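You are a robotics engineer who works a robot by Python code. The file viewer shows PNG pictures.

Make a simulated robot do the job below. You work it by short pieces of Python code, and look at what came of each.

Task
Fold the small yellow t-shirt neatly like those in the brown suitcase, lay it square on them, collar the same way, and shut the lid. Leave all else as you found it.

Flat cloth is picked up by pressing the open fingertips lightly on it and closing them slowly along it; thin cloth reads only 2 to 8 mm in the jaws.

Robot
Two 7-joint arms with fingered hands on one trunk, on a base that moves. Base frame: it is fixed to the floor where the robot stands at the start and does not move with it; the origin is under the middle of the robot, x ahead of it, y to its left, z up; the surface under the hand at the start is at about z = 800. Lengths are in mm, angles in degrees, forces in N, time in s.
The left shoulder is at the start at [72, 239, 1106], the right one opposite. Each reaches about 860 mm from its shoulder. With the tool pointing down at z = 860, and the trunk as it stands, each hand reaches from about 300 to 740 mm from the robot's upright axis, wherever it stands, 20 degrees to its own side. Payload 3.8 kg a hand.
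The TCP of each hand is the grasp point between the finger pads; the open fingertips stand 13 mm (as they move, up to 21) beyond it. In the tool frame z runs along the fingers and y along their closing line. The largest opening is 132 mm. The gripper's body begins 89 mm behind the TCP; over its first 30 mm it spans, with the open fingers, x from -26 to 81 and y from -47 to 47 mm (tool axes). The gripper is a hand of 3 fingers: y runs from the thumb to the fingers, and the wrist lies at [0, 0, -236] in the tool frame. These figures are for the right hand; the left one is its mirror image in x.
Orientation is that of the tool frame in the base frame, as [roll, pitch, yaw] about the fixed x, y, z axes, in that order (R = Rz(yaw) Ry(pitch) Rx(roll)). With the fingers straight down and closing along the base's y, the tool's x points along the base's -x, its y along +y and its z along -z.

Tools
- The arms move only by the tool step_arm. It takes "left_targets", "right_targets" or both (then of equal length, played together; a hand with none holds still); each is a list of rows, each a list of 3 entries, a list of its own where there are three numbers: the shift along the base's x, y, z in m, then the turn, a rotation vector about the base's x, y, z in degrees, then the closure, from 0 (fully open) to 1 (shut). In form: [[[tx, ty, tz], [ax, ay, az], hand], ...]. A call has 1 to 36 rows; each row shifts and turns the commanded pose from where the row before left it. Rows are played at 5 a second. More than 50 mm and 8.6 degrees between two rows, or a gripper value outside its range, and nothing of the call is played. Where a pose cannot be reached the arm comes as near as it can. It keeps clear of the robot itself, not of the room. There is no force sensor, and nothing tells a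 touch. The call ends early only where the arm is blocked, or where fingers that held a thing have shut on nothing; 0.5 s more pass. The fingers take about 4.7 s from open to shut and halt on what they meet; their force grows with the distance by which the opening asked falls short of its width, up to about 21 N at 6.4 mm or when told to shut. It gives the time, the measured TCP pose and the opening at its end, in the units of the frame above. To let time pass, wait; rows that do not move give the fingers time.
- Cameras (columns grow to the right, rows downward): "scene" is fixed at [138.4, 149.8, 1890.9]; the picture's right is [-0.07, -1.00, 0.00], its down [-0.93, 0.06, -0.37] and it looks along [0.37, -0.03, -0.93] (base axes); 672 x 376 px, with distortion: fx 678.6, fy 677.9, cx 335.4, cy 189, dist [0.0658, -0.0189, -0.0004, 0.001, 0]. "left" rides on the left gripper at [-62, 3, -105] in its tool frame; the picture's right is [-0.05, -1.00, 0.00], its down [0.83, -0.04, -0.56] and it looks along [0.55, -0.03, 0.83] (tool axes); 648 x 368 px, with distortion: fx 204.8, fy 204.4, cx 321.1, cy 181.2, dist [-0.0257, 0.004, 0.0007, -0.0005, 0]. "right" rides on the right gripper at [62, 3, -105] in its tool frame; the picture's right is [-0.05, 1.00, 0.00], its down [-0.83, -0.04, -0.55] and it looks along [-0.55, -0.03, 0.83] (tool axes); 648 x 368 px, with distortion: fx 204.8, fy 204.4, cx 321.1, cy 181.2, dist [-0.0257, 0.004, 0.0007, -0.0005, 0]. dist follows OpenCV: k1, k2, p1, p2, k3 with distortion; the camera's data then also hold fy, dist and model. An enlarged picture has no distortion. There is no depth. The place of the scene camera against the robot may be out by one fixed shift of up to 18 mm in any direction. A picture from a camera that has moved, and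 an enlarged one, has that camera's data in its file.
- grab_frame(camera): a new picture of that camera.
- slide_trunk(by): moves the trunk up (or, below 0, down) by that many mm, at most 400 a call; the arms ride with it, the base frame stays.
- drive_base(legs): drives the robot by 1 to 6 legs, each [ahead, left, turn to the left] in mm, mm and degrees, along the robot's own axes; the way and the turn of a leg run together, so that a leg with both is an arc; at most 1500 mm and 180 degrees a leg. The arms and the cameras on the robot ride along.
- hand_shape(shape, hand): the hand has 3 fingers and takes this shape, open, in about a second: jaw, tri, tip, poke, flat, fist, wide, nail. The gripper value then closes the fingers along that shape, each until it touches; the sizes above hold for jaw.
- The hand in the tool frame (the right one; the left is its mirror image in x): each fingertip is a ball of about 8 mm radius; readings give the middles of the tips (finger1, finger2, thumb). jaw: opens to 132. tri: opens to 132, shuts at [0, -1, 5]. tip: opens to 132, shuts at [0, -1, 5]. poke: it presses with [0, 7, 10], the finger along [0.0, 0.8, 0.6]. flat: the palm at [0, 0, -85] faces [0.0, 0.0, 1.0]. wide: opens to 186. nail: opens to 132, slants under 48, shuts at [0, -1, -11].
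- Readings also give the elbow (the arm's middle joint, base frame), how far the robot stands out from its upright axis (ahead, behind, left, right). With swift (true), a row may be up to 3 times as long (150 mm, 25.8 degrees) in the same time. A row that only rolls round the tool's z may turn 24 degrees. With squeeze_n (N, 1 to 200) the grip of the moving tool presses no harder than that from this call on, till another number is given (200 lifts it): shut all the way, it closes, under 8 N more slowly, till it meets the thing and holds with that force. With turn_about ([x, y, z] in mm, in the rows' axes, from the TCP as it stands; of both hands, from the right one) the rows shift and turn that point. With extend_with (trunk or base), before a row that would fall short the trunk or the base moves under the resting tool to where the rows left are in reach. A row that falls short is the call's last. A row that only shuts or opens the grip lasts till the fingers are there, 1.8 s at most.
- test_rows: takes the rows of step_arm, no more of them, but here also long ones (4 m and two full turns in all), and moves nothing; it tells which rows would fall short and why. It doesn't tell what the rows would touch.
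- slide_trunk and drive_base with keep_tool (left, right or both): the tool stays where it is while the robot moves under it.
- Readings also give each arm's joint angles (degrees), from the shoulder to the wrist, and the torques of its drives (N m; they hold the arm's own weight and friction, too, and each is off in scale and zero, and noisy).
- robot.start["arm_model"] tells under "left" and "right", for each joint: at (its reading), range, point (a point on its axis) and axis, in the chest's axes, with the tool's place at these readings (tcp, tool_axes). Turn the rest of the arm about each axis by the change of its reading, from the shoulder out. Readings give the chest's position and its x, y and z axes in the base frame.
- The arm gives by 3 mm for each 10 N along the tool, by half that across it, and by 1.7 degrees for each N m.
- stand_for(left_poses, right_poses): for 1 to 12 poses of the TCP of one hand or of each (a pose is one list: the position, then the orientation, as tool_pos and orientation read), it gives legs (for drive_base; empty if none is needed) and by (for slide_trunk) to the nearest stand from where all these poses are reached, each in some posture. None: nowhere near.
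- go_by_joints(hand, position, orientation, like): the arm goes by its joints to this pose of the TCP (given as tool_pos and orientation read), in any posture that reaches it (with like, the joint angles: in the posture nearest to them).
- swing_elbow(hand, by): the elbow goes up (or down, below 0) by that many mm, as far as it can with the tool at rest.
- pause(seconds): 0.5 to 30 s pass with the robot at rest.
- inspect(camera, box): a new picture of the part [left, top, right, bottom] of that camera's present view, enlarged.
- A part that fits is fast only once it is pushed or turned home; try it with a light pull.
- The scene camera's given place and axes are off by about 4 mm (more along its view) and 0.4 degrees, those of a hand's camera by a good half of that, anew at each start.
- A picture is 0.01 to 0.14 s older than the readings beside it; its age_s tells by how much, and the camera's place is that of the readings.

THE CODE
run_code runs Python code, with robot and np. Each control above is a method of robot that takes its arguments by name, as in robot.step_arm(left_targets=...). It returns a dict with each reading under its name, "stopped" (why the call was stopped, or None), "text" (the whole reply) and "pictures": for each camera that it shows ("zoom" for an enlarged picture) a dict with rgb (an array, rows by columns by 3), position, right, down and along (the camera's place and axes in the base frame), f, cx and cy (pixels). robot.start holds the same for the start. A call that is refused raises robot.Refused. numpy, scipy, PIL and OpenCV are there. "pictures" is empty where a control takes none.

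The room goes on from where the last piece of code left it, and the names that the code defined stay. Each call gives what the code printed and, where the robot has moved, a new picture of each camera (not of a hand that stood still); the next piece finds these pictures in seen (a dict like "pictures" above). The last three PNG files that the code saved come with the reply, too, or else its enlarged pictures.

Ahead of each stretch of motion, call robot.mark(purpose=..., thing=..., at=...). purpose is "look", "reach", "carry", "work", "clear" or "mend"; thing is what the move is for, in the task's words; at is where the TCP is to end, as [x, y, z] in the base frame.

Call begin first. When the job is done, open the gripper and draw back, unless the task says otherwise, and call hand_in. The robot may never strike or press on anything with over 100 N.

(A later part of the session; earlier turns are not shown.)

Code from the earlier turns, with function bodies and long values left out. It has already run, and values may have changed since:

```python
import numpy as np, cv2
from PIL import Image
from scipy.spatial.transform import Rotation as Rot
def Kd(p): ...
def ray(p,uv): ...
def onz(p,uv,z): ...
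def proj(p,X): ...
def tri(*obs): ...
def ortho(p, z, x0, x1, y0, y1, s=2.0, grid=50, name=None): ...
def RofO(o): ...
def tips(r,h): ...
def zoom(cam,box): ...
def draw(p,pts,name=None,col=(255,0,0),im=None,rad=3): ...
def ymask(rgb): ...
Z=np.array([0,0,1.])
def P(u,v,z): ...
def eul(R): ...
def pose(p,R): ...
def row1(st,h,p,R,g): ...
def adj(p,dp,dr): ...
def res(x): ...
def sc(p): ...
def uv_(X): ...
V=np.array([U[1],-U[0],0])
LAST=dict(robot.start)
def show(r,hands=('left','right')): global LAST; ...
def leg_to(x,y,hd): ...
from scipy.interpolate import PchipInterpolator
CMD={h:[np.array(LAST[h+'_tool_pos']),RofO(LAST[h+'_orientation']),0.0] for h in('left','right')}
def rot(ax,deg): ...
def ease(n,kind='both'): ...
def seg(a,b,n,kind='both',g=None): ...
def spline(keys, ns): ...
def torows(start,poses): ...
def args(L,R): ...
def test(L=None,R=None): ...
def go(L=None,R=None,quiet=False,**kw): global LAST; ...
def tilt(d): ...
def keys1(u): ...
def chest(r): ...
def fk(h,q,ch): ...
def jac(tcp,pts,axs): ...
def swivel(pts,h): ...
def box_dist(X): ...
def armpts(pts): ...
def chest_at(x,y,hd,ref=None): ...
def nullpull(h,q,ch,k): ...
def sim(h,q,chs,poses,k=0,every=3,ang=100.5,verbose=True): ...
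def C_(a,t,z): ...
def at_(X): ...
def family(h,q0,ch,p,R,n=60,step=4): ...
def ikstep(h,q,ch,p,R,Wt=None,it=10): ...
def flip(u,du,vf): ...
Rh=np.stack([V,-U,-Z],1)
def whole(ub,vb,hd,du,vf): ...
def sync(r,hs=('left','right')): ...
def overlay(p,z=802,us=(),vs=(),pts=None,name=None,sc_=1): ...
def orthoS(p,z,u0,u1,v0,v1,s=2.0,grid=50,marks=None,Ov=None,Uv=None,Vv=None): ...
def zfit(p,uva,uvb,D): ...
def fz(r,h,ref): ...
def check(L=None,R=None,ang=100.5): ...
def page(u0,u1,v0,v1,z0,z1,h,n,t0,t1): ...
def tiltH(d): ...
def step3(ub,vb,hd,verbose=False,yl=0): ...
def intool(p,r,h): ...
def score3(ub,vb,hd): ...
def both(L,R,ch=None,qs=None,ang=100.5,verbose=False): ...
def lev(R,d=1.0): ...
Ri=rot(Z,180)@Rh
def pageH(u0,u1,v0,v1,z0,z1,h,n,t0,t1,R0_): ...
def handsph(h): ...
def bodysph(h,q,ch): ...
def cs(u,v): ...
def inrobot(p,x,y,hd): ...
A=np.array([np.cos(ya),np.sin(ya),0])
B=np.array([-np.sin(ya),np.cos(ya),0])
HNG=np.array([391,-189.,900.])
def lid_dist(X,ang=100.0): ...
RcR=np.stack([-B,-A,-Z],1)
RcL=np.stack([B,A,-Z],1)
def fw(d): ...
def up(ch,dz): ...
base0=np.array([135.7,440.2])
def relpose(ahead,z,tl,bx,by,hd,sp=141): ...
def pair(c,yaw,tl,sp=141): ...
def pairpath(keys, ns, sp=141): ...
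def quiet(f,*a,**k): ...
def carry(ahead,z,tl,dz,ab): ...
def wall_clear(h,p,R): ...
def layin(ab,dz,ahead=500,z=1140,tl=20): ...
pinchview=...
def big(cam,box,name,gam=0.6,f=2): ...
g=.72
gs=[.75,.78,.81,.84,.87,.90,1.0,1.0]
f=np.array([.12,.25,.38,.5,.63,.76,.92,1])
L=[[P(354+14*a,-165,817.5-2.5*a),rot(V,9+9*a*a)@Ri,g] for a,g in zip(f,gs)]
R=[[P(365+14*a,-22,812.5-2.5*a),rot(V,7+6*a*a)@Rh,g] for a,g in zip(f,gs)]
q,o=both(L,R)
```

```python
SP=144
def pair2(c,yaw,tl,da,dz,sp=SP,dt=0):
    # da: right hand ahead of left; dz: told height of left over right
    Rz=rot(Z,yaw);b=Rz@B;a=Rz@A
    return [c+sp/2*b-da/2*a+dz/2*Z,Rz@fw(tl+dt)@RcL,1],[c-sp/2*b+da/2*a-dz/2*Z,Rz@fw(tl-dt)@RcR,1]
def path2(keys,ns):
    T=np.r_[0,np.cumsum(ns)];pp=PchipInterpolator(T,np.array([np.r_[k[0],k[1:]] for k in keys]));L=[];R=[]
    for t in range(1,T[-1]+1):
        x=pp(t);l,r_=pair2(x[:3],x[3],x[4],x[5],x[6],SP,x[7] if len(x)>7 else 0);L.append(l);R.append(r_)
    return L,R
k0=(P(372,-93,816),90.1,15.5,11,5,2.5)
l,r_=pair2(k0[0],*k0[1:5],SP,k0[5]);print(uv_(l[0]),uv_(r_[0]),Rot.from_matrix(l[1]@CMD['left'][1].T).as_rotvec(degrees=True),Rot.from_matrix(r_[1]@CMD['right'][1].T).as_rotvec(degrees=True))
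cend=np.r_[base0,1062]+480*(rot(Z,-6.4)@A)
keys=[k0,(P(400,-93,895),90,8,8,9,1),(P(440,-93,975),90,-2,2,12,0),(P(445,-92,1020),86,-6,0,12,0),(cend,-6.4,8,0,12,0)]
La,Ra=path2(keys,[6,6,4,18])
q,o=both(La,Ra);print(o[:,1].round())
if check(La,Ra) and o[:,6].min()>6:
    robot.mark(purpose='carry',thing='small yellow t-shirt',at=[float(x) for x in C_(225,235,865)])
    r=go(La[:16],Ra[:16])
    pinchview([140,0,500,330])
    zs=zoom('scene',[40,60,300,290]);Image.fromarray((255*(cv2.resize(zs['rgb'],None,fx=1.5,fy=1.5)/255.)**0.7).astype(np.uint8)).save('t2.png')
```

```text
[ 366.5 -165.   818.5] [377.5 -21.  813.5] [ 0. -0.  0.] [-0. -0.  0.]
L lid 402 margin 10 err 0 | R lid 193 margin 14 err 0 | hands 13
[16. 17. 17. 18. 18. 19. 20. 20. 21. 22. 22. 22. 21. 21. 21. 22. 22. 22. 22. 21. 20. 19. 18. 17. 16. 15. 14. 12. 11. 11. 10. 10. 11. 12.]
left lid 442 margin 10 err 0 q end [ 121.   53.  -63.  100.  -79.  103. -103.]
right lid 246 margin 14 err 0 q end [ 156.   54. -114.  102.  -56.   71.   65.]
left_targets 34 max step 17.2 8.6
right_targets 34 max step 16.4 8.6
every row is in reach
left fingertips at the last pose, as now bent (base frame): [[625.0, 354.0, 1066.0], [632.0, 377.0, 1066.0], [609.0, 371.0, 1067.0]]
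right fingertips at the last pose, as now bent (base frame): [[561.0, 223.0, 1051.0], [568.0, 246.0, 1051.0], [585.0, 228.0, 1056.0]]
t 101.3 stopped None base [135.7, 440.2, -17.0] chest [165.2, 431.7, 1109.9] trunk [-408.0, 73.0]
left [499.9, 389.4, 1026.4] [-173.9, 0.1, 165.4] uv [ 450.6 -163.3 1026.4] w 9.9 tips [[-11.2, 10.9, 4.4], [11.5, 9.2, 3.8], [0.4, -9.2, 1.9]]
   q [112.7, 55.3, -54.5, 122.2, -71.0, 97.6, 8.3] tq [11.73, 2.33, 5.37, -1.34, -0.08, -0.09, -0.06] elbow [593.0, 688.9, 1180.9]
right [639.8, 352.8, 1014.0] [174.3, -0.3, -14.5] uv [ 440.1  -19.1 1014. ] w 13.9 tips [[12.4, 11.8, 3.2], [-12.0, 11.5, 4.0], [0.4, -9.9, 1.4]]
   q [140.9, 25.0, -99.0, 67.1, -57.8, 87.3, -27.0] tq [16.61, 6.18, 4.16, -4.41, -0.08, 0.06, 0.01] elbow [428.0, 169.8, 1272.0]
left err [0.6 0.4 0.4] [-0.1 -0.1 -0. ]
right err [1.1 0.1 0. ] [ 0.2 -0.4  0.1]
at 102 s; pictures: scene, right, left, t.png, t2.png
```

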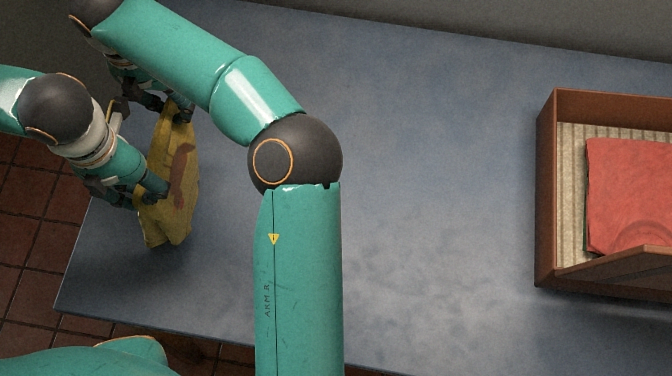

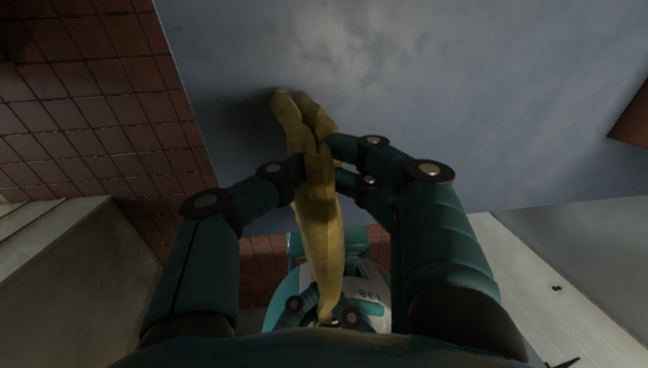

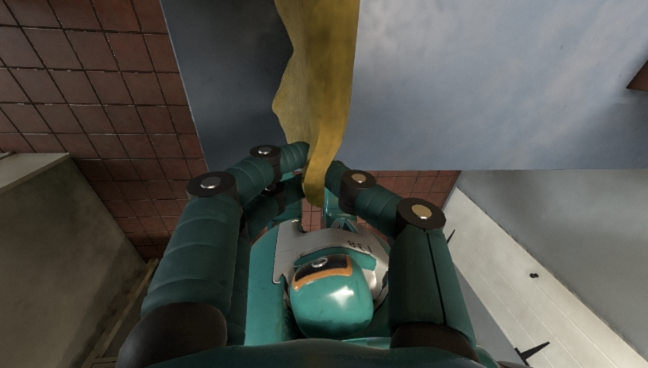

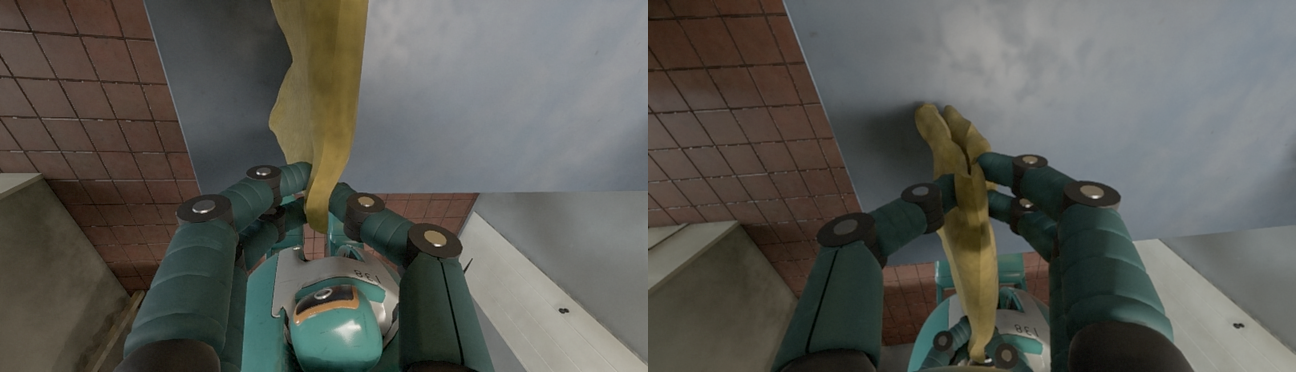

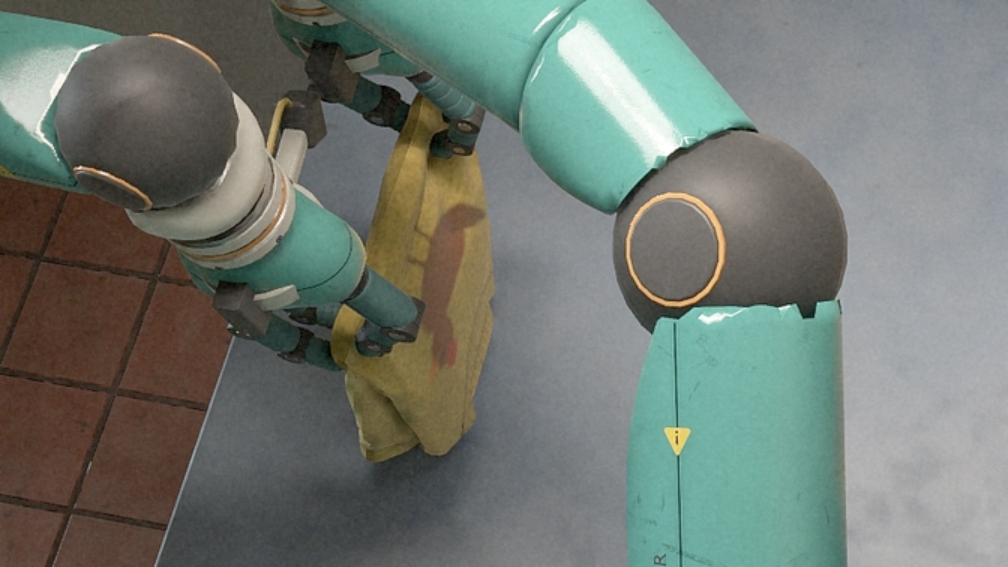

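```python
T=ease(17);k1=np.r_[P(445,-92,1020),86,-6,0,12,0];k2=np.r_[cend,-6.4,8,0,12,0]
L=[];R=[]
for t in T:
    x=k1+(k2-k1)*t;l,r_=pair2(x[:3],x[3],x[4],x[5],x[6]);L.append(l);R.append(r_)
q,o=both(L,R)
if check(L,R) and o[:,6].min()>6:
    r=go(L,R,quiet=True)
    if not r['stopped']:
        r=robot.slide_trunk(by=70);show(r);print(r['chest axes'],r['stands out']);sync(r)
        zs=zoom('scene',[60,0,400,260]);Image.fromarray((255*(cv2.resize(zs['rgb'],None,fx=1.5,fy=1.5)/255.)**0.7).astype(np.uint8)).save('t2.png')
```

```text
L lid 524 margin 7 err 0 | R lid 204 margin 15 err 0 | hands 13
left lid 616 margin 7 err 0 q end [ 120.   52.  -60.  101.  -80.  105. -103.]
right lid 257 margin 16 err 0 q end [ 154.   55. -111.  102.  -57.   73.   66.]
left_targets 17 max step 10.6 6.9
right_targets 17 max step 11.8 6.9
every row is in reach
left fingertips at the last pose, as now bent (base frame): [[624.0, 354.0, 1066.0], [630.0, 377.0, 1066.0], [608.0, 372.0, 1065.0]]
right fingertips at the last pose, as now bent (base frame): [[561.0, 223.0, 1050.0], [568.0, 246.0, 1050.0], [585.0, 228.0, 1056.0]]
t 107.3 stopped None base [135.7, 440.1, -17.0] chest [122.5, 444.6, 1181.3] trunk [-478.0, 3.0]
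left [617.4, 368.2, 1135.1] [172.4, -0.4, 72.9] uv [ 451.2  -43.9 1135.1] w 8.9 tips [[-11.8, 11.1, 4.8], [11.5, 9.2, 3.8], [0.3, -8.4, 0.5]]
   q [103.9, 44.3, -60.4, 89.2, -84.6, 104.2, -111.5] tq [15.13, 4.49, 6.27, -0.77, -0.17, 0.28, -0.04] elbow [545.0, 659.2, 1278.9]
right [576.9, 230.1, 1122.9] [-172.2, -0.1, -107.2] uv [ 308.   -58.5 1122.9] w 13.5 tips [[11.7, 11.0, 3.1], [-12.0, 11.5, 4.0], [0.4, -9.9, 1.4]]
   q [119.1, 49.0, -86.2, 90.5, -70.7, 86.1, 65.5] tq [15.23, 4.53, 5.45, -3.23, -0.26, 0.2, 0.04] elbow [326.0, 37.0, 1348.0]
[[0.9471, -0.2907, -0.1362], [0.2934, 0.956, 0.0001], [0.1302, -0.0401, 0.9907]] [530.0, 280.0, 400.0, 400.0]
at 108 s; pictures: scene, right, left, t2.png
```

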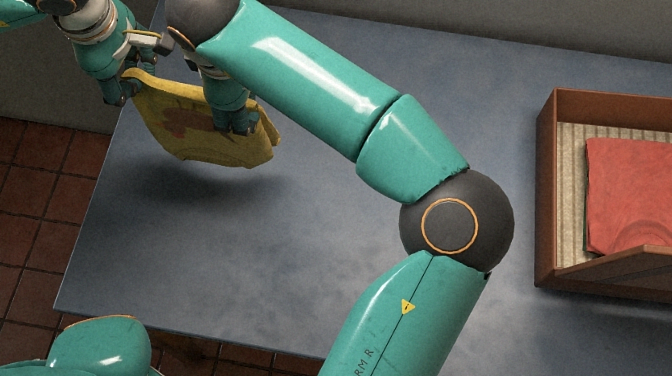

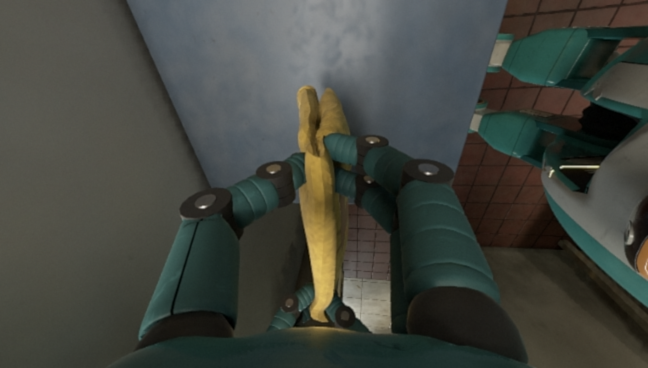

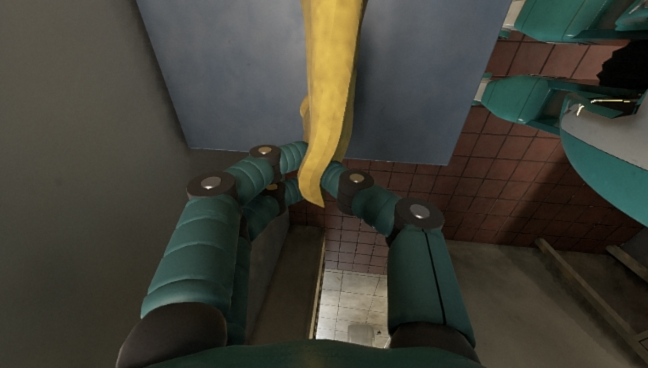

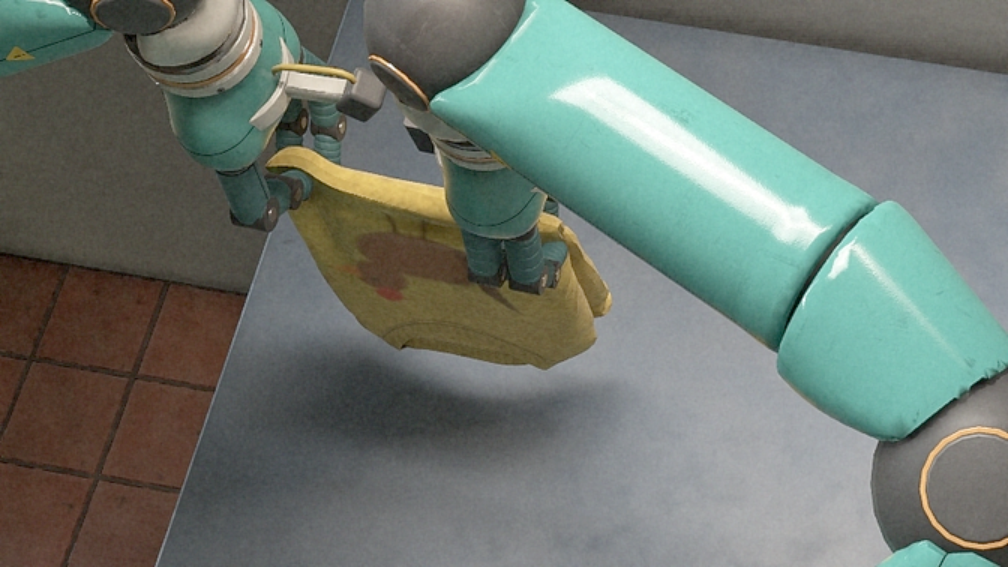

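```python
r5=LAST;R14,L14,S14=seen['right'],seen['left'],seen['scene']
rr_=inrobot(R14,135.7,440.1,-17);ll_=inrobot(L14,135.7,440.1,-17);ss_=inrobot(sc(S14),135.7,440.1,-17)
def ony(p,uv,y): o,v=ray(p,uv);return o+v*(y-o[1])/v[1]
print('torso front, right cam',[ony(rr_,uv,40).round() for uv in((543,165),(543,190),(560,215),(600,250),(640,275))])
print('torso front, left cam',[ony(ll_,uv,80).round() for uv in((560,125),(570,160),(600,195),(640,222))])
print('legs',[ony(rr_,uv,100).round() for uv in((480,125),(500,150),(535,160))],[ony(ll_,uv,110).round() for uv in((482,90),(500,118),(540,128))])
print('head',[onz(ss_,(110,316),z).round() for z in(1350,1420,1500)])
print('lowest point',uv_(tri((sc(S14),(243,169)),(R14,(328,90)))[0]))
q5={h:np.array(r5[h+'_joint angles']) for h in('left','right')}
def passclear(ab):
    res=[]
    for f in np.linspace(0,1,25):
        b=np.r_[base0,0]*(1-f)+C_(ab,163,0)*f;c_=chest_at(b[0],b[1],-17+6.4*f,r5)
        res.append([(lid_dist(bodysph(h,q5[h],c_)[0])-bodysph(h,q5[h],c_)[1]).min() for h in('left','right')])
    return np.array(res).min(0).round()
def laykeys(c0,tc=163): return [(c0,0,8,0,12,0),(C_(70,tc,1075),0,-8,0,12,0),(C_(42,tc,1040),0,-14,0,12,0),(C_(130,tc,955),0,-10,-3,9,0),(C_(232,tc,868),0,-5,-7,5,0)]
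print(at_(np.r_[base0,0]))
for ab in(-290,-315,-340):
    b=C_(ab,163,0);ch=chest_at(b[0],b[1],-10.6,r5);print(ab,'pass',passclear(ab))
    L,R=path2(laykeys(C_(ab+480,163,1130)),[7,4,8,8]);q,o=both(L,R,ch,q5);print('   lid R',o[::2,3].round(),'\n   lid L',o[::2,0].round(),q['left'].round(),q['right'].round())
```

```text
torso front, right cam [array([162.,  40., 904.]), array([209.,  40., 975.]), array([ 225.,   40., 1024.]), array([ 226.,   40., 1073.]), array([ 218.,   40., 1098.])]
torso front, left cam [array([182.,  80., 937.]), array([ 270.,   80., 1060.]), array([ 298.,   80., 1115.]), array([ 300.,   80., 1141.])]
legs [array([ 62., 100., 532.]), array([103., 100., 719.]), array([ 57., 100., 769.])] [array([  7., 110., 410.]), array([167., 110., 799.]), array([124., 110., 844.])]
head [array([ 165.,  -75., 1350.]), array([ 157., -101., 1420.]), array([ 147., -130., 1500.])]
lowest point [327.3 -40.  874. ]
[-366.7 -571.5    0. ]
-290 pass [80. 47.]
L lid 30 margin 10 err 0 | R lid 29 margin 28 err 0 | hands 13
   lid R [102. 105.  81.  58.  40.  29.  34.  52.  74.  79.  73.  66.  59.  51.] 
   lid L [83. 87. 82. 59. 41. 30. 36. 54. 77. 81. 76. 70. 64. 54.] [  88.   32.  -81.   67.  -87.   82. -127.] [ 96.  32. -96.  69. -75.  73.  52.]
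-315 pass [89. 58.]
L lid 30 margin 10 err 0 | R lid 29 margin 28 err 0 | hands 13
   lid R [112. 102.  77.  58.  40.  29.  34.  52.  74.  81.  72.  63.  53.  41.] 
   lid L [92. 94. 79. 59. 41. 30. 36. 54. 77. 83. 76. 67. 57. 43.] [  89.   28.  -81.   57.  -85.   83. -134.] [ 96.  29. -96.  59. -73.  75.  46.]
-340 pass [97. 66.]
L lid 21 margin 10 err 0 | R lid 23 margin 27 err 0 | hands 13
   lid R [112.  92.  74.  58.  40.  29.  34.  52.  74.  80.  69.  56.  42.  23.] 
   lid L [98. 94. 75. 59. 42. 30. 36. 54. 77. 81. 73. 60. 44. 21.] [  90.   22.  -81.   44.  -84.   84. -141.] [ 95.  24. -95.  47. -72.  77.  40.]
at 108 s; pictures: none, as the robot has not moved
```

```python
zr=zoom('right',[450,10,648,220]);zl=zoom('left',[450,0,648,180])
Image.fromarray((255*(np.vstack([cv2.resize(zr['rgb'],None,fx=1.6,fy=1.6),cv2.resize(zl['rgb'],None,fx=1.6,fy=1.6)])/255.)**0.6).astype(np.uint8)).save('t.png');print(zr['rgb'].shape,zl['rgb'].shape)
```

```text
(372, 648, 3) (372, 648, 3)
at 108 s; pictures: t.png
```

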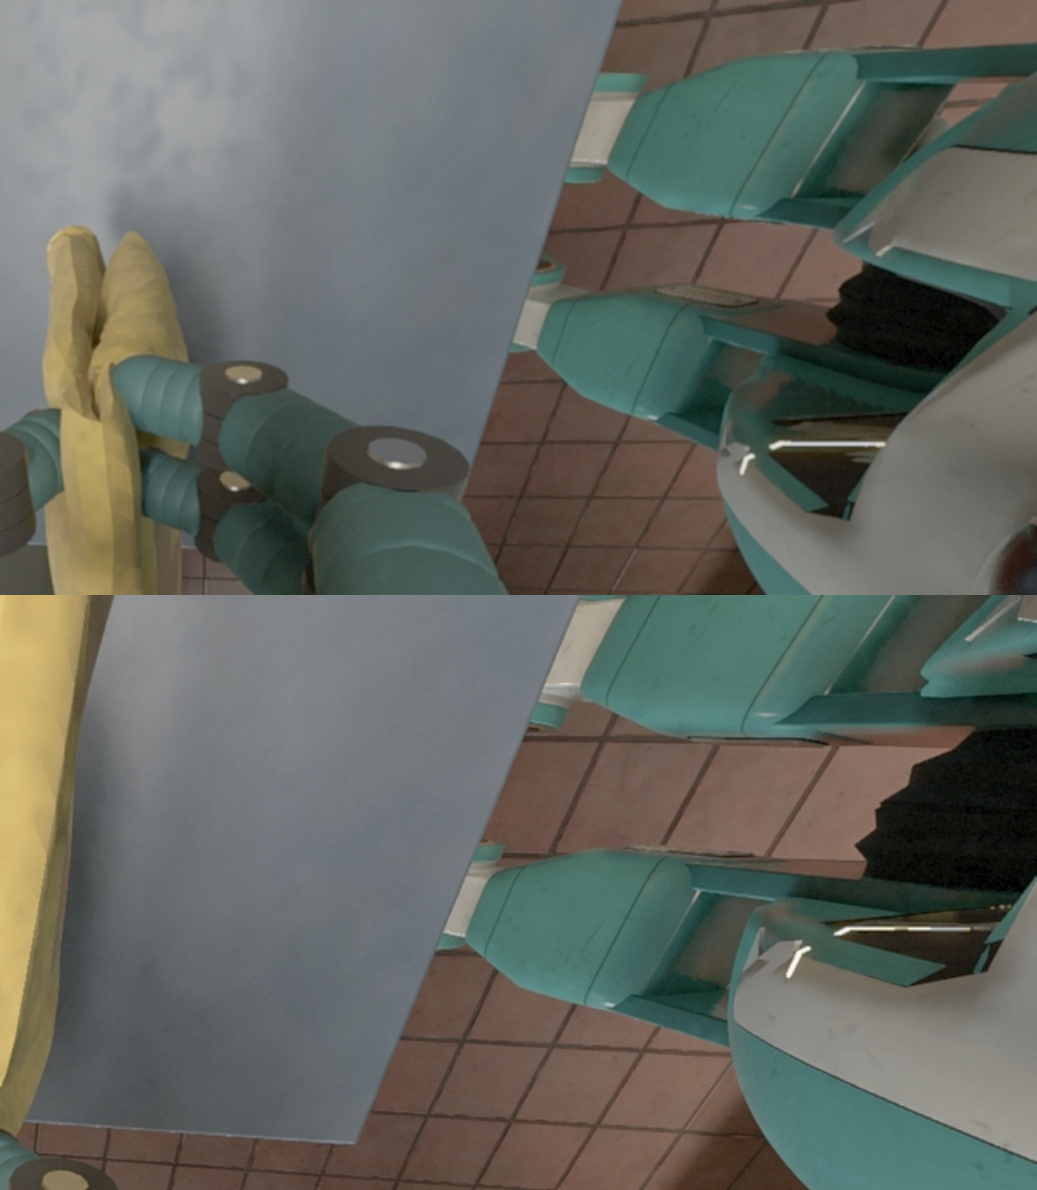

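```python
a=inrobot(zr,135.7,440.1,-17);b=inrobot(zl,135.7,440.1,-17)
for n,p,q_ in(('belly tip L',(722,462),(748,968)),('belly notch',(853,519),(989,971)),('belly tip R',(838,238),(924,688)),('L thigh fork',(703,318),(692,868)),('L thigh fork2',(660,420),(612,1008)),('L knee',(540,350),(468,935)),('R thigh fork',(757,215),(775,724)),('R knee',(608,168),(582,692))):
    print(n,tri((a,np.array(p)/1.6),(b,(q_[0]/1.6,(q_[1]-595)/1.6))))
print('edge',at_(np.array([158.4,-369.3,800])),at_(np.array([274.2,126.8,800])),at_(np.array([410.2,588.6,800])))
```

```text
belly tip L (array([120.9,  75.6, 866.9]), [1.1, 1.1])
belly notch (array([134.7,  53.9, 959.5]), [0.9, 0.9])
belly tip R (array([ 54. , -42.2, 780.8]), [0.1, 0.1])
L thigh fork (array([  3.5,  49.3, 652. ]), [0.6, 0.6])
L thigh fork2 (array([ -3.7, 151.7, 653. ]), [2.9, 2.9])
L knee (array([ 53.5, 126.9, 520.5]), [2.8, 2.8])
R thigh fork (array([  4.4, -35.6, 649.8]), [1.6, 1.6])
R knee (array([ 47.2, -61.1, 506.5]), [1.7, 1.7])
edge [-195.5  220.   800. ] [-172.9 -288.9  800. ] [-124.2 -767.9  800. ]
at 108 s; pictures: none, as the robot has not moved
```

```python
zs_=sc(zs)
for n,p,q_ in(('shoulder R',(597,345),(130,232)),('hem R',(607,310),(70,228))):
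    X,e=tri((zs_,np.array(p)/1.5),(zr,np.array(q_)/1.6));print(n,X,uv_(X),e)
# points on the hanging plane
n_=rot(Z,-6.4)@A;pm=(np.array(r5['left_tool_pos'])+np.array(r5['right_tool_pos']))/2
def onplane(p,uv,p0,n): o,v=ray(p,uv);return o+v*((p0-o)@n)/(v@n)
for nme,p in(('neck R',(545,369)),('neck L',(403,349)),('shoulder R',(597,345)),('shoulder L',(365,328)),('hem R',(607,310))):
    print(nme,[ (round(float((X-pm)@(rot(Z,-6.4)@B))),round(X[2])) for X in [onplane(zs_,np.array(p)/1.5,pm+d*n_,n_) for d in(-15,0,15)]])
```

```text
shoulder R [582.4 212.7 946.3] [291.9 -50.  946.3] [0.4, 0.4]
hem R [609.4 203.4 944.6] [287.7 -21.7 944.6] [1.8, 1.8]
neck R [(-57, 948), (-48, 909), (-39, 871)]
neck L [(50, 928), (63, 889), (76, 850)]
shoulder R [(-99, 1009), (-92, 973), (-85, 937)]
shoulder L [(72, 953), (86, 915), (100, 876)]
hem R [(-110, 1067), (-104, 1033), (-97, 999)]
at 108 s; pictures: none, as the robot has not moved
```

```python
print(passclear(-315))
b=C_(-315,163,0);lg=leg_to(b[0],b[1],-10.6);print(b,lg)
robot.mark(purpose='carry',thing='small yellow t-shirt',at=[float(x) for x in C_(228,235,865)])
r=robot.drive_base(legs=[lg]);show(r);sync(r)
print(at_(np.r_[r['robot x, y, heading'][:2],0]),at_(r['left_tool_pos']),at_(r['right_tool_pos']),r['chest axes'])
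```

```text
[89. 58.]
[  51.4 -291.3    0. ] [92.63019353176496, -730.7524470307364, 6.4]
t 118.8 stopped stopped in leg 1: the robot was blocked (the scanner: something stands in the base's way); the commanded pose is now the measured one base [53.0, -240.7, -10.2] chest [39.8, -236.7, 1181.5] trunk [-479.0, 3.0]
left [540.4, -254.8, 1138.5] [172.1, -0.3, 79.5] uv [-175.4   -6.  1138.5] w 8.9 tips [[-11.8, 11.1, 4.8], [11.5, 9.2, 3.8], [0.3, -8.4, 0.5]]
   q [104.1, 44.4, -60.3, 89.3, -84.6, 104.2, -111.5] tq [14.6, 4.19, 5.97, -0.99, -0.29, 0.15, -0.12] elbow [436.0, 24.9, 1279.8]
right [515.1, -396.4, 1125.9] [-171.9, -0.1, -100.5] uv [-319.2   -5.1 1125.9] w 13.5 tips [[11.7, 11.0, 3.1], [-12.0, 11.5, 4.0], [0.4, -9.9, 1.4]]
   q [119.4, 49.1, -86.1, 90.8, -70.7, 86.1, 65.7] tq [15.22, 4.29, 5.32, -3.73, -0.27, 0.11, 0.01] elbow [290.0, -617.9, 1349.9]
[-322.7  113.     0. ] [ 159.    37.2 1138.5] [ 160.1  181.  1125.9] [[0.9746, -0.1785, -0.1351], [0.1802, 0.9836, 0.0], [0.1329, -0.0244, 0.9908]]
at 119 s; pictures: scene, right, left
```

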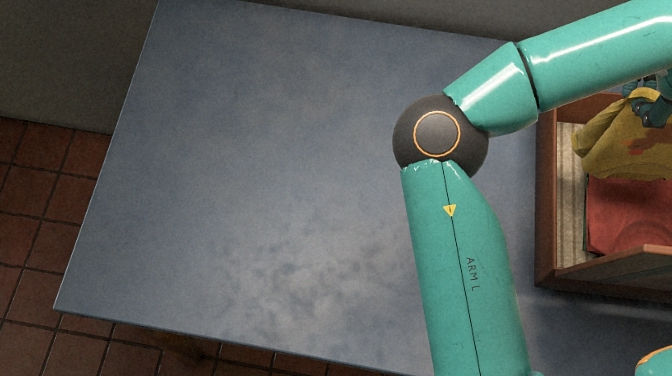

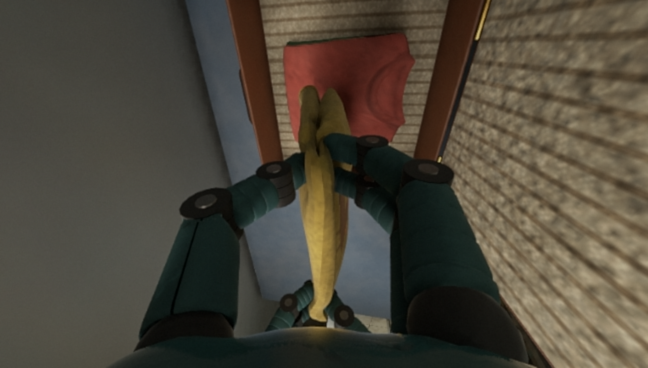

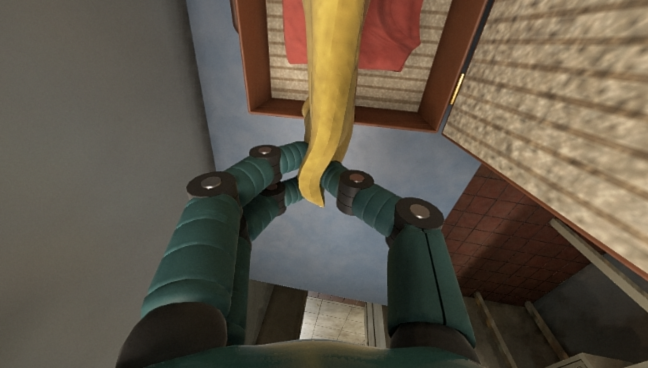

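```python
r6=LAST;R15,L15,S15=seen['right'],seen['left'],seen['scene']
zr=zoom('right',[210,0,500,190]);zl=zoom('left',[210,0,500,170])
Image.fromarray((255*(np.vstack([cv2.resize(zr['rgb'],None,fx=1.8,fy=1.8),cv2.resize(zl['rgb'],None,fx=1.8,fy=1.8)])/255.)**0.7).astype(np.uint8)).save('t.png');print(zr['rgb'].shape)
def orthoC(p,z,s=2.4,marks=None,box=(-350,30,-30,340)): return orthoS(p,z,*box,s,20,marks,Ov=HNG*[1,1,0],Uv=B,Vv=A)
Image.fromarray(np.hstack([orthoC(R15,838),orthoC(L15,843)])).save('t2.png')
```

```text
(372, 648, 3)
at 119 s; pictures: t.png, t2.png
```

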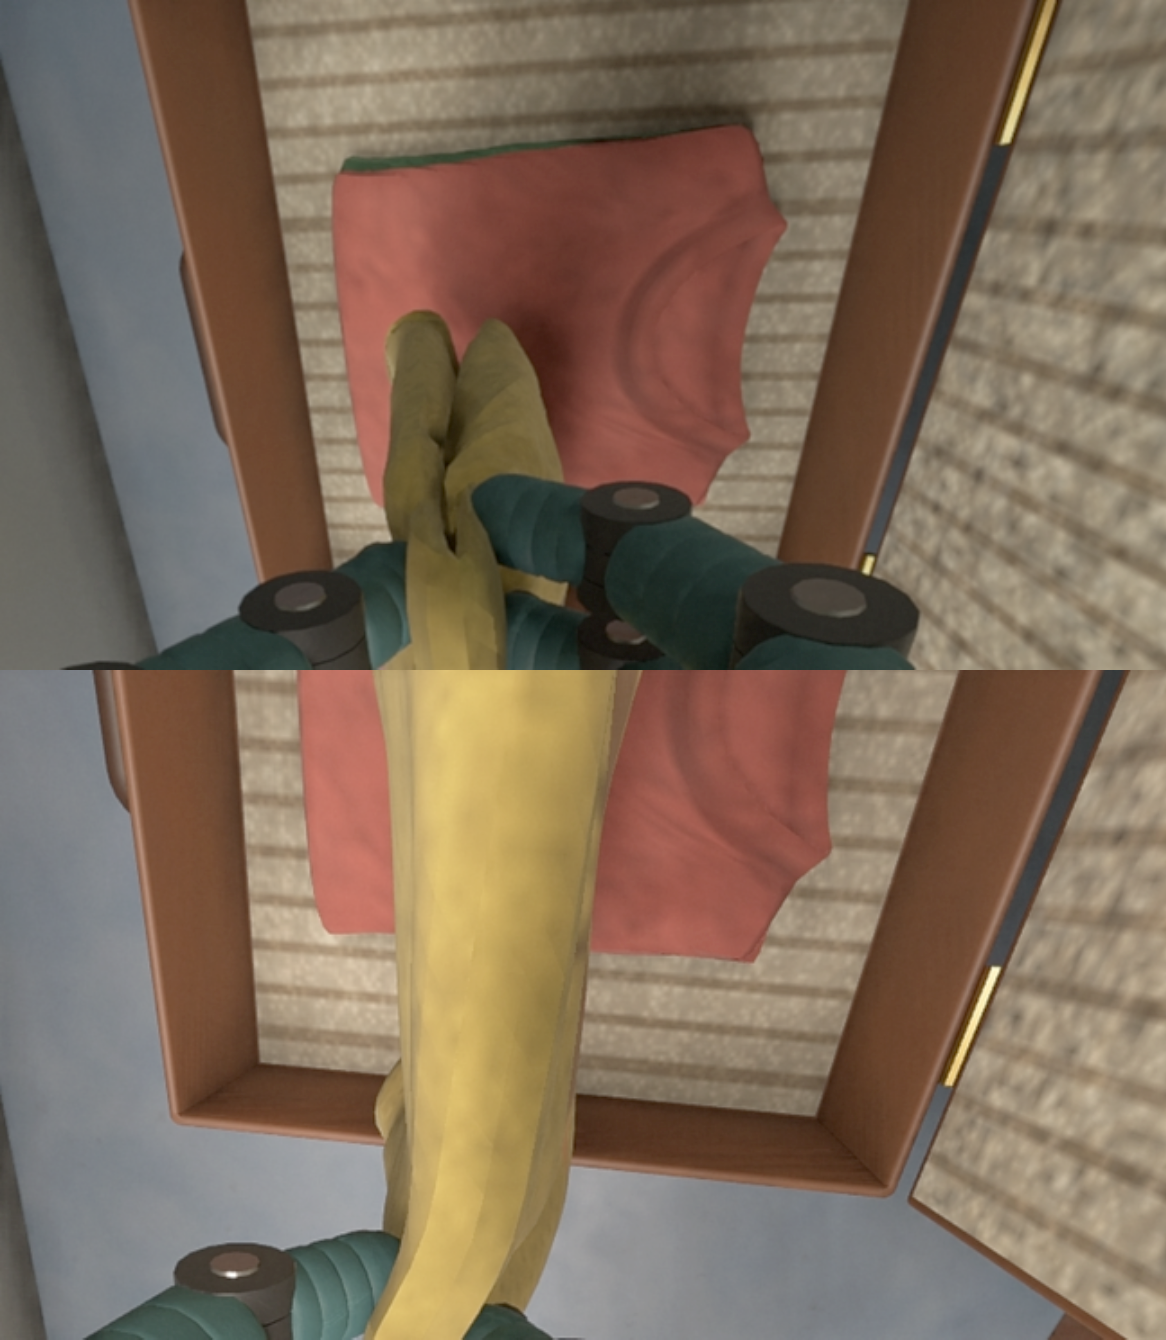

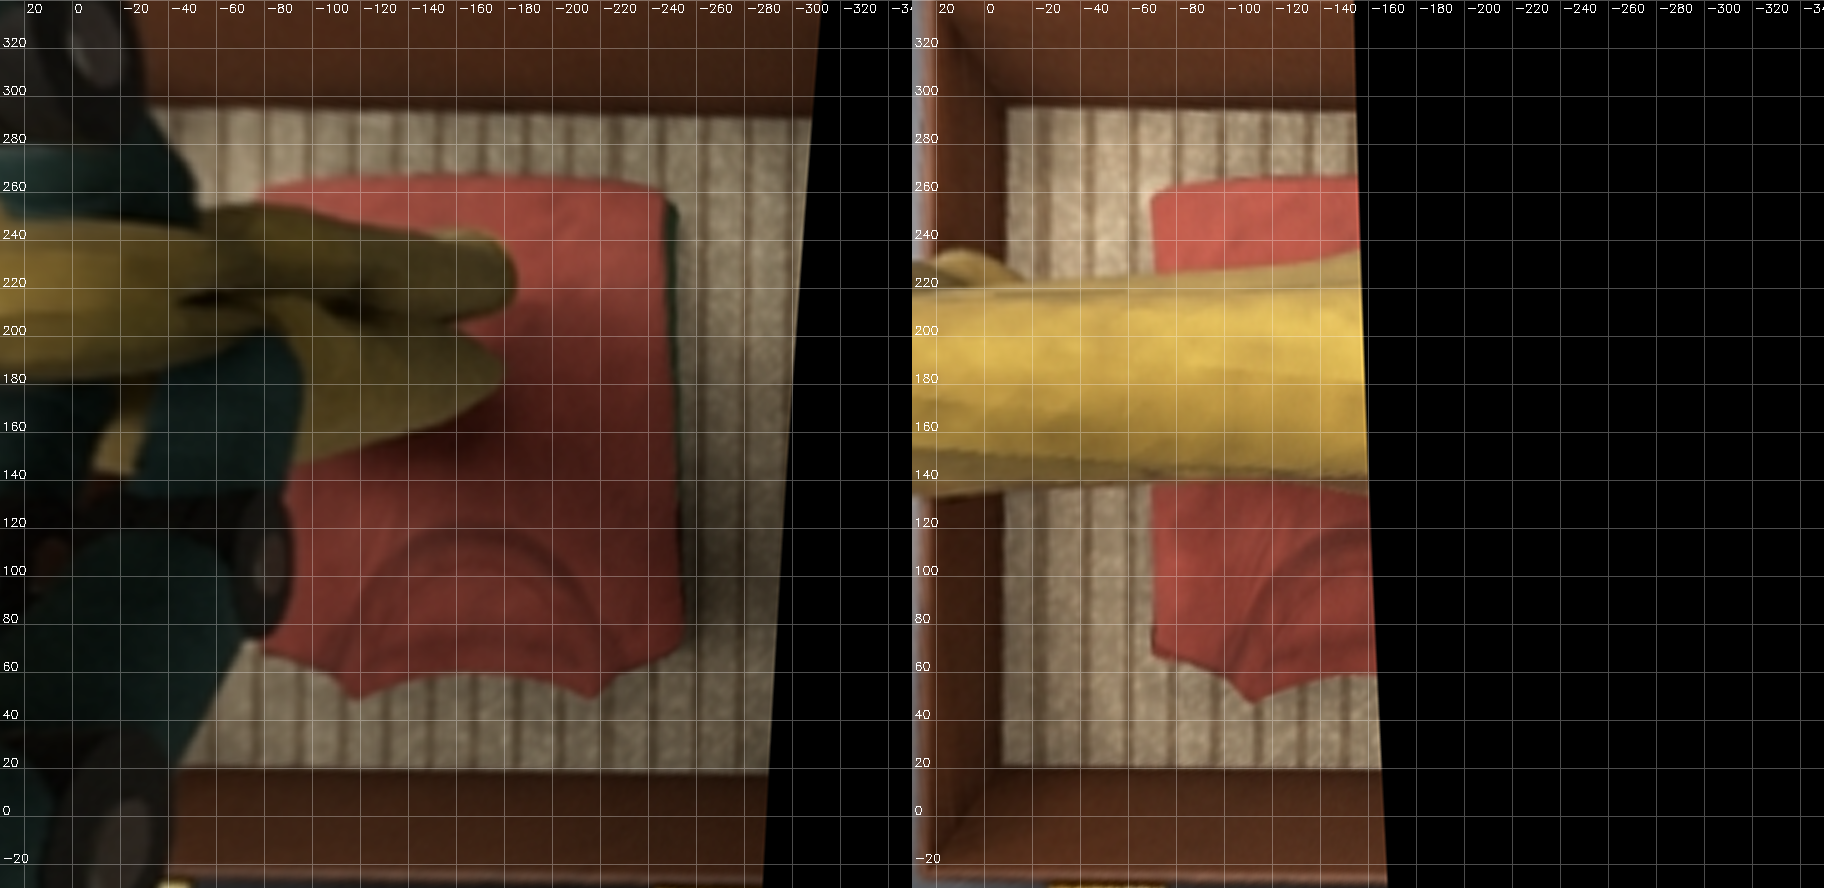

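```python
def zp(u,v): return (zr,(u/1.8,v/1.8)) if v<670 else (zl,(u/1.8,(v-670)/1.8))
for n,ob in(('neck L',[zp(749,437),zp(831,850)]),('far L',[zp(380,505),zp(328,932),cs(590,302)]),('shoulder L',[zp(704,503),zp(752,955),cs(610,822)])):
    X,e=tri(*ob);print(n,at_(X),e)
print('rim L near/far',at_(onz(*zp(892,1195),900)),at_(onz(*zp(173,1120),900)),'lid low corner',at_(onz(*zp(910,1200),905)))
print('hinges',at_(onz(*zp(993,968),903)),at_(onz(*zp(950,1084),903)),at_(onz(*zp(1006,144),903)),at_(onz(*zp(868,556),903)))
print('handle',at_(onz(*zp(183,255),860)),at_(onz(*zp(225,443),860)))
print('lid edge',[at_(onplane(L15,uv,C_(0,0,0),B)) for uv in((444,134),(560,212),(640,268))])
q6={h:np.array(r6[h+'_joint angles']) for h in('left','right')}
c0=(np.array(r6['left_tool_pos'])+np.array(r6['right_tool_pos']))/2
def laykeys(tc=165,tl=5,yaw=0): return [(c0,0.3,8,1,12,0),(C_(85,tc-8,1110),0,-4,0,12,0),(C_(42,tc,1050),yaw,-14,0,12,0),(C_(130,tc,958),yaw,-8,-3,9,0),(C_(232,tc,870),yaw,tl,-7,5,0)]
for tl in(-5,5,15,25):
    L,R=path2(laykeys(tl=tl),[6,5,8,8]);print(tl,end=' ');q,o=both(L,R,chest(r6),q6);print('   lid R',o[::2,3].round(),'\n   lid L',o[::2,0].round(),q['left'].round(),q['right'].round(),'wall',min(wall_clear('right',*x[:2]) for x in R).round())
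```

```text
neck L [ 42.2 111.7 821.2] [1.3, 1.3]
far L [257.6  73.4 838.1] [2.7, 4.7, 2.3]
shoulder L [ 67.3  76.4 841. ] [3.9, 4.4, 2.0]
rim L near/far [ -2.3  -8.6 900. ] [316.7  -6.1 900. ] lid low corner [ -7.9  -8.4 905. ]
hinges [ -5.2  77.8 903. ] [ -6.3  37.8 903. ] [ -5.3 241.8 903. ] [ -1.1  79.8 903. ]
handle [335.3 216.6 860. ] [337.2 122.6 860. ]
lid edge [array([  1.1,   0. , 931.2]), array([ -33.4,   -0. , 1096.6]), array([ -41.3,   -0. , 1145.8])]
-5 L lid 32 margin 10 err 0 | R lid 17 margin 26 err 0 | hands 13
   lid R [86. 94. 85. 65. 43. 31. 35. 51. 73. 65. 54. 43. 31. 17.] 
   lid L [131. 107.  86.  66.  45.  32.  37.  53.  76.  98.  97.  87.  71.  47.] [  92.   17.  -82.   43.  -84.   83. -136.] [ 94.  36. -96.  62. -73.  74.  43.] wall 12.0
5 L lid 32 margin 10 err 0 | R lid 31 margin 26 err 0 | hands 13
   lid R [86. 94. 85. 65. 43. 31. 35. 52. 74. 65. 56. 49. 42. 35.] 
   lid L [131. 107.  86.  66.  45.  32.  37.  54.  77.  98.  99.  94.  87.  79.] [  92.   24.  -84.   62.  -92.   75. -123.] [ 96.  41. -98.  77. -83.  64.  55.] wall 21.0
15 L lid 32 margin 10 err 0 | R lid 31 margin 26 err 0 | hands 13
   lid R [86. 94. 85. 65. 43. 31. 35. 52. 74. 65. 58. 53. 50. 46.] 
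   lid L [131. 107.  86.  66.  45.  32.  37.  54.  77.  98. 100.  98.  97.  96.] [  92.   29.  -87.   76. -103.   70. -110.] [  97.   45. -102.   89.  -97.   57.   69.] wall 31.0
25 L lid 32 margin 10 err 0 | R lid 31 margin 26 err 0 | hands 13
   lid R [86. 94. 85. 65. 43. 31. 35. 52. 74. 65. 59. 58. 57. 54.] 
   lid L [131. 107.  86.  66.  45.  32.  37.  54.  77.  98. 102. 102.  97.  87.] [  92.   31.  -90.   86. -116.   67.  -97.] [  98.   47. -104.   98. -115.   54.   85.] wall 38.0
at 119 s; pictures: none, as the robot has not moved
```

```python
CW=330
keys=[(c0,0.3,8,1,12,0),(C_(95,150,1115),0,-6,0,12,0),(C_(44,161,1058),0,-19,0,12,0)]
L,R=path2(keys,[6,8])
q,o=both(L,R)
if check(L,R) and o[:,6].min()>6 and o[:,[0,3]].min()>15:
    r=go(L,R);print(at_(r['left_tool_pos']),at_(r['right_tool_pos']))
    pinchview([170,0,500,230])
    zs=zoom('scene',[530,100,672,300]);Image.fromarray((255*(cv2.resize(zs['rgb'],None,fx=1.5,fy=1.5)/255.)**0.7).astype(np.uint8)).save('t2.png')
```

```text
L lid 38 margin 9 err 0 | R lid 37 margin 24 err 0 | hands 13
left lid 150 margin 10 err 0 q end [ 102.   38.  -69.   92.  -62.  100. -102.]
right lid 132 margin 24 err 0 q end [111.  57. -90. 102. -53.  89.  64.]
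left_targets 14 max step 15.5 2.5
right_targets 14 max step 15.4 2.7
every row is in reach
left fingertips at the last pose, as now bent (base frame): [[424.0, -298.0, 1056.0], [428.0, -274.0, 1057.0], [410.0, -283.0, 1066.0]]
right fingertips at the last pose, as now bent (base frame): [[378.0, -436.0, 1052.0], [381.0, -412.0, 1052.0], [400.0, -428.0, 1048.0]]
t 122.0 stopped None base [53.0, -240.7, -10.2] chest [39.5, -236.7, 1181.8] trunk [-479.0, 3.0]
left [417.9, -284.7, 1063.8] [-161.2, -0.1, 79.6] uv [-227.1 -121.  1063.8] w 7.9 tips [[-11.8, 11.1, 4.8], [12.3, 9.2, 4.1], [-0.3, -8.2, 1.8]]
   q [103.1, 38.7, -71.6, 91.7, -60.8, 98.4, -102.7] tq [13.93, 4.1, 5.82, -1.23, 0.13, 0.25, -0.11] elbow [441.9, -5.2, 1261.9]
right [391.2, -426.1, 1052.2] [160.9, 0.0, -100.4] uv [-371.  -121.5 1052.2] w 12.2 tips [[11.7, 12.5, 5.1], [-12.0, 11.5, 4.0], [0.2, -8.8, 1.2]]
   q [108.6, 56.6, -86.6, 102.2, -54.9, 90.7, 65.2] tq [14.61, 3.77, 5.25, -2.82, 0.13, 0.27, -0.09] elbow [276.8, -669.0, 1303.7]
left err [ 0.  -0.1 -0.2] [ 0.1 -0.2  0.2]
right err [-0.2  0.   0.2] [0.  0.1 0.2]
[  44.    89.1 1063.8] [  43.8  233.  1052.2]
at 123 s; pictures: scene, right, left, t.png, t2.png
```

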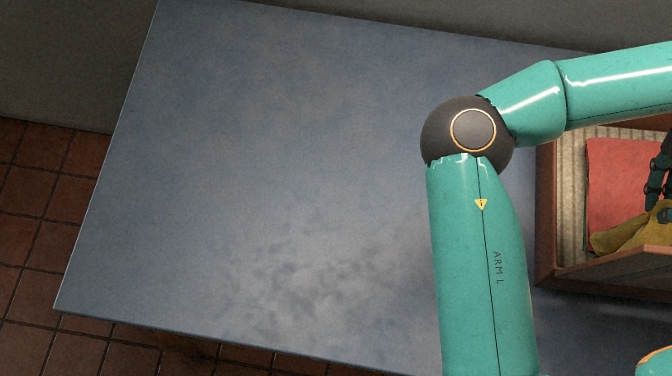

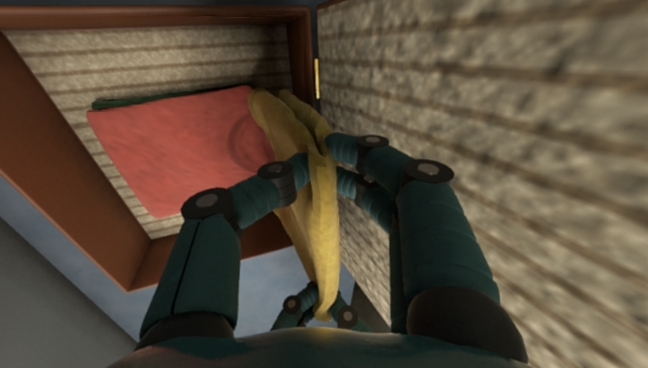

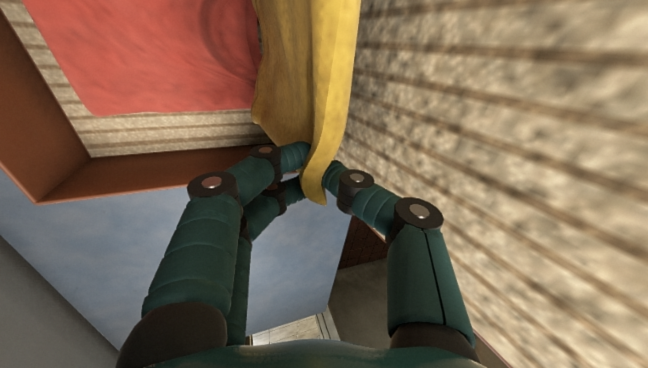

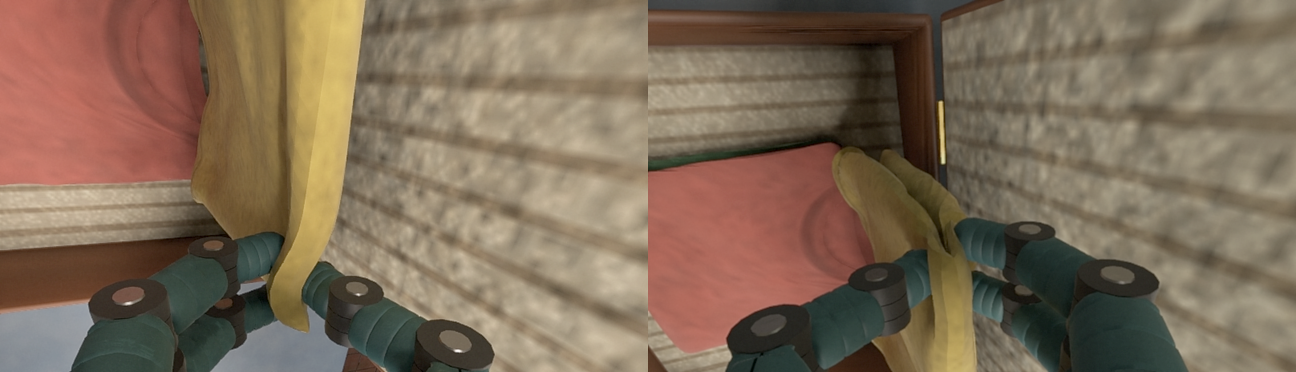

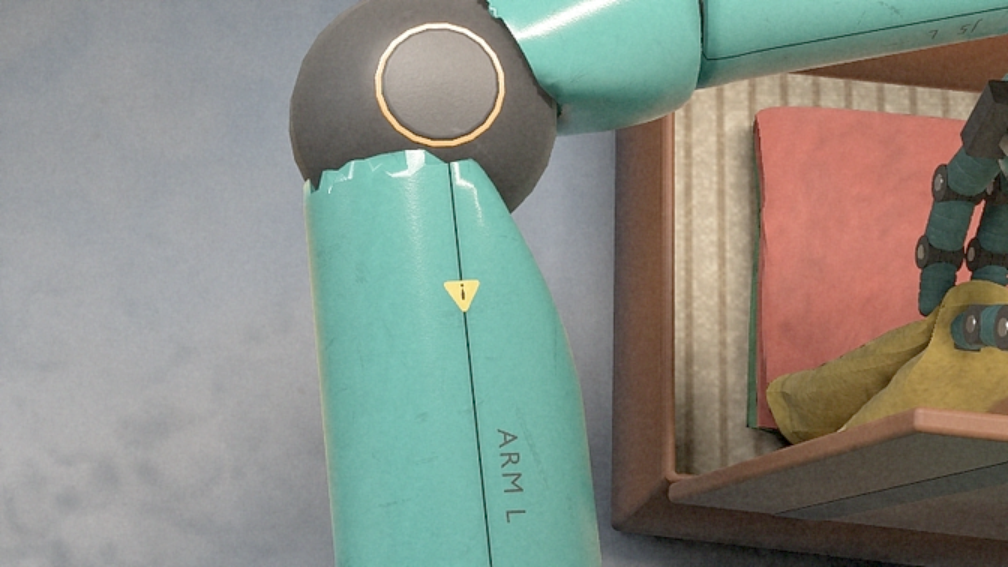

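```python
R16,L16=seen['right'],seen['left']
print('hem R',at_(onz(R16,(252,92),875)),'shoulder R',at_(onz(R16,(284,90),876)))
X,e=tri((L16,(252,122)),(sc(zs),(770/1.5,385/1.5)));print('hem L',at_(X),e)
print('hem mid',at_(onz(L16,(261,55),880)),at_(onz(L16,(253,5),880)))
print('stack R',at_(onz(R16,(246,86),836)),at_(onz(R16,(88,110),838)),'stack L',at_(onz(L16,(88,114),843)),at_(onz(L16,(250,108),841)))
print('right rim',at_(onz(R16,(312,8),900)),at_(onz(R16,(0,4),900)))
```

```text
hem R [ 70.  252.3 875. ] shoulder R [ 31.5 250.6 876. ]
hem L [ 72.9  63.5 878.3] [3.9, 3.9]
hem mid [ 57.  139.5 880. ] [ 60.7 184.2 880. ]
stack R [ 75.3 254.7 836. ] [254.8 248.9 838. ] stack L [262.7  71.  843. ] [ 75.9  70.2 841. ]
right rim [ -3.6 327.5 900. ] [228.9 333.5 900. ]
at 123 s; pictures: none, as the robot has not moved
```

```python
keys=[(C_(44,161,1058),0,-19,0,12,0),(C_(39,162,1030),0,-20,0,12,0),(C_(47,162,1010),0,-18,0,12,0),(C_(142,162,945),0,-5,-3,9,0),(C_(233,162,873),0,10,-7,5,0)]
L,R=path2(keys,[3,2,8,9])
q,o=both(L,R);print('wall',min(wall_clear('right',*x[:2]) for x in R).round())
if check(L,R) and o[:,6].min()>6 and o[:,[0,3]].min()>15:
    r=go(L,R);print(at_(r['left_tool_pos']),at_(r['right_tool_pos']))
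    L17=robot.grab_frame(camera='left')['pictures']['left'];R17=robot.grab_frame(camera='right')['pictures']['right']
    pinchview([220,60,600,330])
    zs=zoom('scene',[530,100,672,300]);Image.fromarray((255*(cv2.resize(zs['rgb'],None,fx=1.5,fy=1.5)/255.)**0.7).astype(np.uint8)).save('t2.png')
```

```text
L lid 29 margin 17 err 0 | R lid 28 margin 25 err 0 | hands 13
wall 26.0
left lid 139 margin 18 err 0 q end [  94.   27.  -89.   70.  -94.   70. -117.]
right lid 88 margin 25 err 0 q end [ 96.  43. -98.  83. -91.  62.  61.]
left_targets 22 max step 16.3 1.8
right_targets 22 max step 15.7 1.8
every row is in reach
left fingertips at the last pose, as now bent (base frame): [[616.0, -335.0, 872.0], [619.0, -311.0, 873.0], [600.0, -320.0, 872.0]]
right fingertips at the last pose, as now bent (base frame): [[560.0, -471.0, 864.0], [565.0, -447.0, 864.0], [582.0, -463.0, 871.0]]
t 127.7 stopped None base [53.0, -240.7, -10.2] chest [39.5, -236.5, 1181.5] trunk [-479.0, 3.0]
left [606.7, -321.0, 875.9] [170.2, 0.0, 79.4] uv [-228.4   71.3  875.9] w 7.6 tips [[-12.0, 12.1, 4.6], [11.7, 11.0, 3.3], [-1.2, -6.7, 0.7]]
   q [92.3, 27.1, -85.3, 69.4, -96.8, 72.2, -117.2] tq [15.28, 5.22, 4.54, -0.7, -0.5, 0.08, -0.04] elbow [445.0, -49.1, 1174.8]
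right [573.2, -460.7, 871.7] [-170.3, 0.2, -100.5] uv [-371.9   63.8  871.7] w 11.6 tips [[12.4, 11.1, 3.6], [-11.7, 11.2, 3.8], [0.0, -10.6, 1.6]]
   q [95.2, 43.4, -96.7, 82.9, -90.6, 62.4, 60.5] tq [15.57, 5.44, 4.7, -2.24, -0.46, -0.04, -0.02] elbow [322.1, -633.9, 1214.1]
left err [-0.2 -0.   0.4] [0.  0.2 0. ]
right err [-0.3  0.5  1.2] [0.3 0.3 0.1]
[236.3  90.1 875.9] [229.1 233.5 871.7]
at 128 s; pictures: scene, right, left, t.png, t2.png
```

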